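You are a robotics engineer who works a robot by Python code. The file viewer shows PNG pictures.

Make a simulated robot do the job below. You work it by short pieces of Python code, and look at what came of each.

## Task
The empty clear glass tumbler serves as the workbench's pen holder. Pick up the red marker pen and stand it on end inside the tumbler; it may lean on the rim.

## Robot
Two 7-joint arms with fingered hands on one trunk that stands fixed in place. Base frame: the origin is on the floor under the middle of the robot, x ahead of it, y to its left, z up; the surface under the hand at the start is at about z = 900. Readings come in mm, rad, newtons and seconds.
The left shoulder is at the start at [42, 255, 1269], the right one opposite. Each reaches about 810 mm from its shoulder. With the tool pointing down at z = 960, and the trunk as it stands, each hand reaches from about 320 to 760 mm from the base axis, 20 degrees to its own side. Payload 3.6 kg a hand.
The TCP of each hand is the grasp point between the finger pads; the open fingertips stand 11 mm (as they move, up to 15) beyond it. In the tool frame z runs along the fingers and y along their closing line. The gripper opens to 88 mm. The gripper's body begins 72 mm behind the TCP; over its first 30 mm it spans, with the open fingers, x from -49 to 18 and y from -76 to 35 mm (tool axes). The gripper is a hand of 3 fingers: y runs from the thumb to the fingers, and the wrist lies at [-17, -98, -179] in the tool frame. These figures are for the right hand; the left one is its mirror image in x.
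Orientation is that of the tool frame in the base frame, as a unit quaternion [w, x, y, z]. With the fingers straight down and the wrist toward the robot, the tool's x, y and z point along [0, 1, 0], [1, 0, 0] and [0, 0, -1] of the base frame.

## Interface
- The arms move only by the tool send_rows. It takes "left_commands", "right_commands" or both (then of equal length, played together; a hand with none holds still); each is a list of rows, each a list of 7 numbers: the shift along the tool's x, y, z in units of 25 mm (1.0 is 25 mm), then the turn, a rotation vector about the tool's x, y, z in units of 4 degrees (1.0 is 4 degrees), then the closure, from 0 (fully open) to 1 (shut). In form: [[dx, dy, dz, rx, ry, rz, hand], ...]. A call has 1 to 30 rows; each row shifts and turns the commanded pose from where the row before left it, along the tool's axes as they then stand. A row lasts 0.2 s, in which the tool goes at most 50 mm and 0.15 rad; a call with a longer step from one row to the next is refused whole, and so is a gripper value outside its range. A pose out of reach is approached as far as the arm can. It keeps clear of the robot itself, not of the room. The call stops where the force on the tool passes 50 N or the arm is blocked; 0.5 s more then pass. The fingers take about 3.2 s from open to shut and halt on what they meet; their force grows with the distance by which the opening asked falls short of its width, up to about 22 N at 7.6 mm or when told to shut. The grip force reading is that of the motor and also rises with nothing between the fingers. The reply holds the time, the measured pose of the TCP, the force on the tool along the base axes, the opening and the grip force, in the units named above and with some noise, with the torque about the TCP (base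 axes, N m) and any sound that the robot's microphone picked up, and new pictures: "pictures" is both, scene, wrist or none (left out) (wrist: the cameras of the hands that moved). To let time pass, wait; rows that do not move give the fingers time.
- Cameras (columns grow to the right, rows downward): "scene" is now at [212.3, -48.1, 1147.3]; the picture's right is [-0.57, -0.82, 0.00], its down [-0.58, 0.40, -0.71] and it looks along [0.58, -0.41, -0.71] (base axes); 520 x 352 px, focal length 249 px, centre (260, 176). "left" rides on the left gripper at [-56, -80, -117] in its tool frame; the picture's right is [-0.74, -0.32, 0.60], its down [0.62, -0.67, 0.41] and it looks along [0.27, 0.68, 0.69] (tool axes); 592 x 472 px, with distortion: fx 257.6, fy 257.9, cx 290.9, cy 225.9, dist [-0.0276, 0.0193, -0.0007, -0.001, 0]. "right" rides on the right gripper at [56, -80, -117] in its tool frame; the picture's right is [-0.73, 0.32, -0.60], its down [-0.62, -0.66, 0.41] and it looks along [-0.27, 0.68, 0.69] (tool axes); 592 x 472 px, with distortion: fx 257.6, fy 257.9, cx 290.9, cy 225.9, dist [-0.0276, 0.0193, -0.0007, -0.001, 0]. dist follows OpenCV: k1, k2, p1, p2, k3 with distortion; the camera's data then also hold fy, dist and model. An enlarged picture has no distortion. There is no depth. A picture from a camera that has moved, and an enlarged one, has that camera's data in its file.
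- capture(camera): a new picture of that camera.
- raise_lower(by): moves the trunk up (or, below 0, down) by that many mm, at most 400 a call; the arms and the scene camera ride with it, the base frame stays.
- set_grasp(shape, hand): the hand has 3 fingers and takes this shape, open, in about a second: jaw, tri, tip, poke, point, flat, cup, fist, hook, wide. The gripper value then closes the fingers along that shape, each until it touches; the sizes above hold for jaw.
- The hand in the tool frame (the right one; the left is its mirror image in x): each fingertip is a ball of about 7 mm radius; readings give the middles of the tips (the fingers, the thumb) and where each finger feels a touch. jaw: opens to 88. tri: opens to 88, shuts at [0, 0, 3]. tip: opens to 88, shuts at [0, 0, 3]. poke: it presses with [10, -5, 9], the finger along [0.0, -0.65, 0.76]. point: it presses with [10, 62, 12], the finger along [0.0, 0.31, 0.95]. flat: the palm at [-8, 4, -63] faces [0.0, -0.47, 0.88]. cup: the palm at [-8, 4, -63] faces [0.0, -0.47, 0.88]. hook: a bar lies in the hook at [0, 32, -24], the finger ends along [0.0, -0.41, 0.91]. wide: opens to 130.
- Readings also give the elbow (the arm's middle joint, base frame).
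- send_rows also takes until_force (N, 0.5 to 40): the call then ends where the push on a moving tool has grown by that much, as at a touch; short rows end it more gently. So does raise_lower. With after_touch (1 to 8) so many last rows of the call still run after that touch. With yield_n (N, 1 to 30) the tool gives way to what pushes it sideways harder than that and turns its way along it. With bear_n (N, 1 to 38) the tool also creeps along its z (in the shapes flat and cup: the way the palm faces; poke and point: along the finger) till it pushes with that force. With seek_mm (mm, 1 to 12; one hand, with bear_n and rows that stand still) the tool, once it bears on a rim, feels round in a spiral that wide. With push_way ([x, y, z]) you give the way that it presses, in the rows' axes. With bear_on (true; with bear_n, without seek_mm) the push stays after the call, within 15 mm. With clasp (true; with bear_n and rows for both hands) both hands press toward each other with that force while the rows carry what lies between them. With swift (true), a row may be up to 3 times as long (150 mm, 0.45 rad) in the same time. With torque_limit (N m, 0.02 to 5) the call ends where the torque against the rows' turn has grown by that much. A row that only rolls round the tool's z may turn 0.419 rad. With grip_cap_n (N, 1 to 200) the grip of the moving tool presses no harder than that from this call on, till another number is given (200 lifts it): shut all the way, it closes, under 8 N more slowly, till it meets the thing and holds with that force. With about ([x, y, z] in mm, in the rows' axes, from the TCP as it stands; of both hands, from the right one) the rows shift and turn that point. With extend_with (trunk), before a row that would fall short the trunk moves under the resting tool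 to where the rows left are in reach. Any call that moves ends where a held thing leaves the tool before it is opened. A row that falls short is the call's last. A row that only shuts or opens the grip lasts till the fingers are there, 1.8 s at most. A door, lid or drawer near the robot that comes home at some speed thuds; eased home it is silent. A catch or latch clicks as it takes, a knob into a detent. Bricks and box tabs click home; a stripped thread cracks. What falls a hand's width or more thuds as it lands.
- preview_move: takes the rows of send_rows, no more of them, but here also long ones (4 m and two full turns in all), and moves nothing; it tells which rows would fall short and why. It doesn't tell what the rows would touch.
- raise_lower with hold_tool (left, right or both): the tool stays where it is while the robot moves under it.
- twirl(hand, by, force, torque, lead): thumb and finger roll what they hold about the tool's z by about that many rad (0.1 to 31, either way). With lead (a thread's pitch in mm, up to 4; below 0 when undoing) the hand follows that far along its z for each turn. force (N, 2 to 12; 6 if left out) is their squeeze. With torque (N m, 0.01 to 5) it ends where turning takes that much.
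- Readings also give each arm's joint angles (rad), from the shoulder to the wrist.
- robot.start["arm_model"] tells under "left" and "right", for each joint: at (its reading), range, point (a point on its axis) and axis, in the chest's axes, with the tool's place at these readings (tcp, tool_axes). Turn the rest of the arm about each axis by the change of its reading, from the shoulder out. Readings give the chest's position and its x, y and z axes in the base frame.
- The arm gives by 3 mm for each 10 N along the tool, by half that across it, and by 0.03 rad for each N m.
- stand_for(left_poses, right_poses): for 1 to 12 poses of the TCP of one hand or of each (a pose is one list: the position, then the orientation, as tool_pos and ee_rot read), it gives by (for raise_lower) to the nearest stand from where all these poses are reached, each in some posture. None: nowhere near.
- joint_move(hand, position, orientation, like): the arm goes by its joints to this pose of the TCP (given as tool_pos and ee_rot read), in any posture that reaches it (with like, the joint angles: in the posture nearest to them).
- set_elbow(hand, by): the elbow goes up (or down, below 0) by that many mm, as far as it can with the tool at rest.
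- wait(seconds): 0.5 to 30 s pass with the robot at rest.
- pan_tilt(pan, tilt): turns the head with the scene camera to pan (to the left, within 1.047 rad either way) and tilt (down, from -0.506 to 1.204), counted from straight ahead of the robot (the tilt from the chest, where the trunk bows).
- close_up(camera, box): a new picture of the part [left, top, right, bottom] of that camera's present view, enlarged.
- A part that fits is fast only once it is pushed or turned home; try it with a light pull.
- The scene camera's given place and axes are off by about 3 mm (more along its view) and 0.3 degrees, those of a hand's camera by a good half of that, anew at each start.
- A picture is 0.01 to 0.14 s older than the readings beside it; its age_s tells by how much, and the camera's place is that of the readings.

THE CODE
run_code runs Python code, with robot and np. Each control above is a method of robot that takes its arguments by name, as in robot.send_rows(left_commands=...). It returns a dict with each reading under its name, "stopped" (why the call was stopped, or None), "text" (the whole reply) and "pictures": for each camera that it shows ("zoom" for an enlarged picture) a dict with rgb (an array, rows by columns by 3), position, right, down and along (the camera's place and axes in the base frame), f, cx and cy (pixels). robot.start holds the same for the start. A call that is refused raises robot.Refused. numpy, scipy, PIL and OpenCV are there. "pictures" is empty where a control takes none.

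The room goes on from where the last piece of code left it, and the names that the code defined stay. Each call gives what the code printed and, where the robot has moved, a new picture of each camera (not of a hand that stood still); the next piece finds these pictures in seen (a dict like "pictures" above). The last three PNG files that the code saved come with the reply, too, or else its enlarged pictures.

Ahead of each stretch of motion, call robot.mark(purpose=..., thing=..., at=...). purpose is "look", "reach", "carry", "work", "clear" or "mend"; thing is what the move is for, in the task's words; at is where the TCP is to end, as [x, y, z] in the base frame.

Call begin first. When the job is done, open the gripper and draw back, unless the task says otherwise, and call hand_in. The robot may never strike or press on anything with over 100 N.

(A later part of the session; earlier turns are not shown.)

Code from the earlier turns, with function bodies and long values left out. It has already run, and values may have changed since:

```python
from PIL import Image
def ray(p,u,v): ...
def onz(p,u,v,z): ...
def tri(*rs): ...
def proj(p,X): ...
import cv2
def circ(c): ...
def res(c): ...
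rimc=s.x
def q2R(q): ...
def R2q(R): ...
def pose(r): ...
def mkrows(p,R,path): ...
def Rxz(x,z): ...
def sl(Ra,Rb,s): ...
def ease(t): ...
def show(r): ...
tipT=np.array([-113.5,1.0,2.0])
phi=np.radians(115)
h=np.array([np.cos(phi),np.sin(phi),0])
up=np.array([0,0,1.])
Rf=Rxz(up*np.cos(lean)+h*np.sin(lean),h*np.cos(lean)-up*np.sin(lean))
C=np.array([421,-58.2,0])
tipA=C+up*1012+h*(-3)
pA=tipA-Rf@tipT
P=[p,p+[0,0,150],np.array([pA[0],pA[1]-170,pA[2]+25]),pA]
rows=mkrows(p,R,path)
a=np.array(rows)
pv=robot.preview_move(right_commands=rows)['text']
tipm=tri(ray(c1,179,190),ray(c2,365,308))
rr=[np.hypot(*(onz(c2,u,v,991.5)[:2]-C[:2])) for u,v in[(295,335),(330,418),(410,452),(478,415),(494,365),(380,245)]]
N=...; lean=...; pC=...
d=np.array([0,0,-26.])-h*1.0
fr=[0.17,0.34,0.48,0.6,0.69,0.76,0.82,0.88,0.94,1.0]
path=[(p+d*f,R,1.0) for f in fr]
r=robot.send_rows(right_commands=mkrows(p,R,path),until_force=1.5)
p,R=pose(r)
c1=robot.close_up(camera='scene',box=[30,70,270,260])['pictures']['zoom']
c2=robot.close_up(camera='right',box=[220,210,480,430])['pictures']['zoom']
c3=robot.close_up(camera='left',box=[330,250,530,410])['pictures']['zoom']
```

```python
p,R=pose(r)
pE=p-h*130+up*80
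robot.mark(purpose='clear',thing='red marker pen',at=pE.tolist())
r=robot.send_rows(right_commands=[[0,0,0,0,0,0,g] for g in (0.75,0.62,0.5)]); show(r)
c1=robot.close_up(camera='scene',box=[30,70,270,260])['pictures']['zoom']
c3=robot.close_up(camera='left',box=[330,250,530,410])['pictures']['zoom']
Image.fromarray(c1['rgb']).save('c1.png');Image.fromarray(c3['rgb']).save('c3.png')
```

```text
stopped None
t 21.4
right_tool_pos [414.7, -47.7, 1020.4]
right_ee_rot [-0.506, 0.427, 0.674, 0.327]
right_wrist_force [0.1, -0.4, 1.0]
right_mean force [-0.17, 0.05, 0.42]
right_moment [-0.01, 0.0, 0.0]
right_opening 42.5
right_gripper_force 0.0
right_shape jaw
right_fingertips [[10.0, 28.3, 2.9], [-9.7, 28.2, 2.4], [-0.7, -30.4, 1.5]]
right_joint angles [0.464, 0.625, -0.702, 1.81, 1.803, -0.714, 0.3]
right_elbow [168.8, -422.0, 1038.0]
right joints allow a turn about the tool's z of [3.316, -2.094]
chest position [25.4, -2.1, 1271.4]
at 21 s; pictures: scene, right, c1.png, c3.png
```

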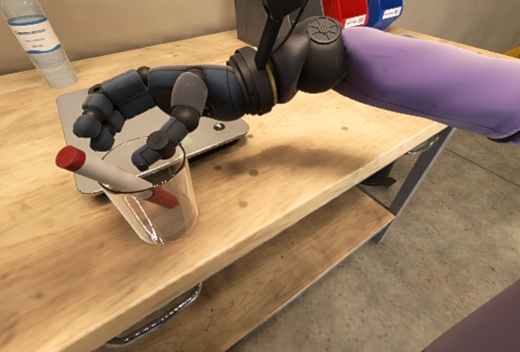

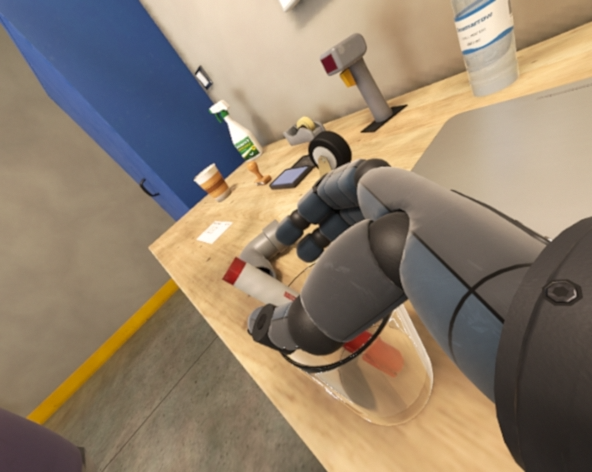

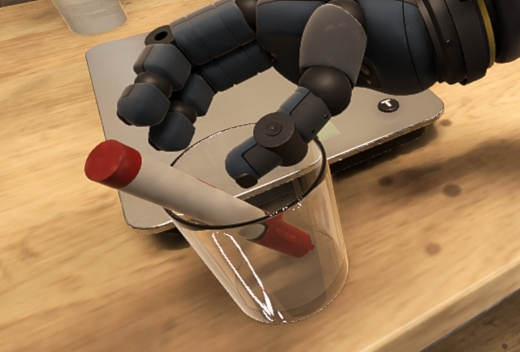

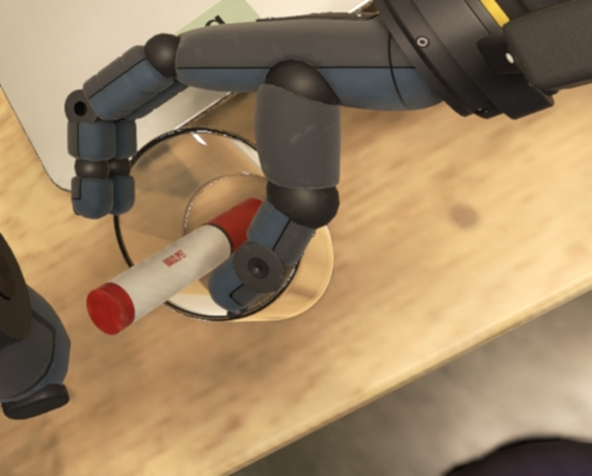

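```python
p,R=pose(r)
pE=p-h*130+up*90
M=p-h*35+up*55
N=10
path=[]
for i in range(1,N+1):
    s=ease(i/N)
    path.append(((1-s)**2*p+2*s*(1-s)*M+s*s*pE,R,max(0,0.5*(1-i/8))))
rows=mkrows(p,R,path)
pv=robot.preview_move(right_commands=rows)['text'];print(pv)
if pv.startswith('every row'):
    robot.mark(purpose='clear',thing='red marker pen',at=pE.tolist())
    r=robot.send_rows(right_commands=rows); show(r)
    c1=robot.close_up(camera='scene',box=[30,100,250,260])['pictures']['zoom']
    c3=robot.close_up(camera='left',box=[330,250,530,410])['pictures']['zoom']
    for n,c in(('c1',c1),('c3',c3)):
        im=c['rgb'].copy()
        for u,v in proj(c,circ(rimc))[::50]: cv2.circle(im,(int(round(u)),int(round(v))),1,(0,255,0),-1)
        Image.fromarray(im).save(n+'.png')
```

```text
every row is in reach
right fingertips at the last pose, as now bent (base frame): [[494.0, -148.0, 1118.0], [497.0, -153.0, 1099.0], [442.0, -176.0, 1109.0]]
stopped None
t 24.2
right_tool_pos [470.9, -163.2, 1109.9]
right_ee_rot [-0.507, 0.427, 0.674, 0.326]
right_wrist_force [0.7, 0.4, 0.0]
right_moment [0.0, 0.01, 0.0]
right_opening 85.8
right_gripper_force 0.1
right_shape jaw
right_fingertips [[9.7, 50.5, 3.5], [-10.0, 51.8, 3.2], [-0.3, -51.4, 0.7]]
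right_joint angles [0.616, 0.778, -0.485, 1.684, 2.059, -1.012, 0.286]
right_elbow [188.1, -459.1, 1087.4]
right joints allow a turn about the tool's z of [2.618, -1.745]
chest position [25.6, -2.5, 1271.4]
at 24 s; pictures: scene, right, c1.png, c3.png
```

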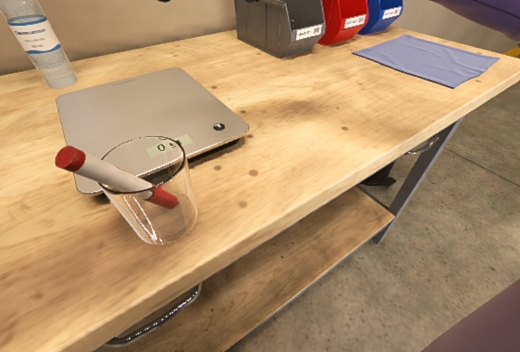

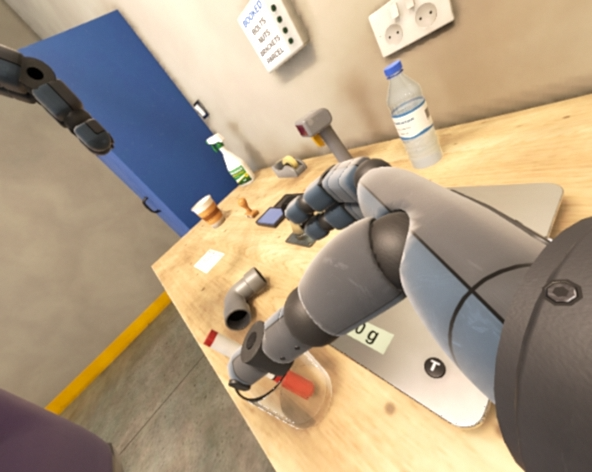

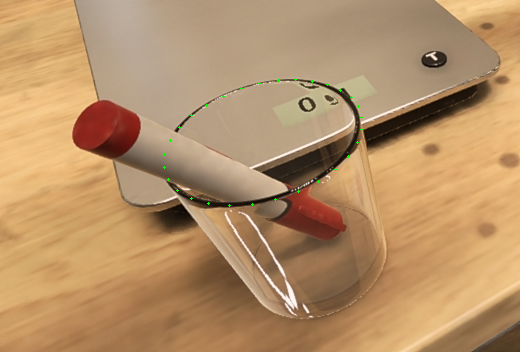

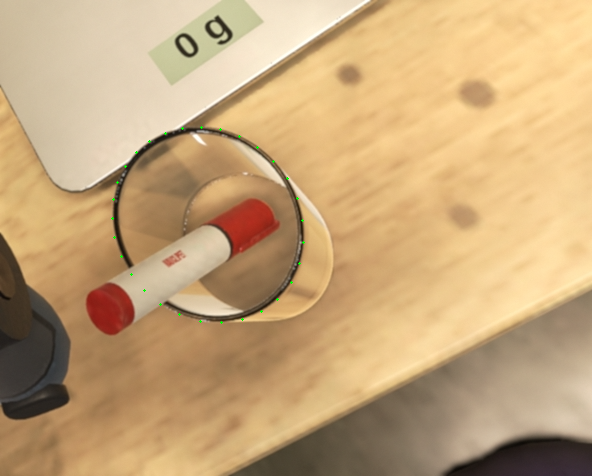

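```python
top=tri(ray(c1,99,124),ray(c3,106,311));bot=tri(ray(c1,335,226),ray(c3,268,212))
d=top[0]-bot[0];print(top,bot,np.linalg.norm(d),np.degrees(np.arccos(d[2]/np.linalg.norm(d))))
```

```text
(array([ 399.572,  -13.888, 1033.587]), [np.float64(0.735965717648125), np.float64(0.7359657176480511)]) (array([428.365, -73.192, 910.84 ]), [np.float64(1.4843237876542092), np.float64(1.484323787654289)]) 139.33049044443982 28.238932968364114
at 24 s; pictures: none, as the robot has not moved
```

Request:
hand_in()

```text
Handed in.
```

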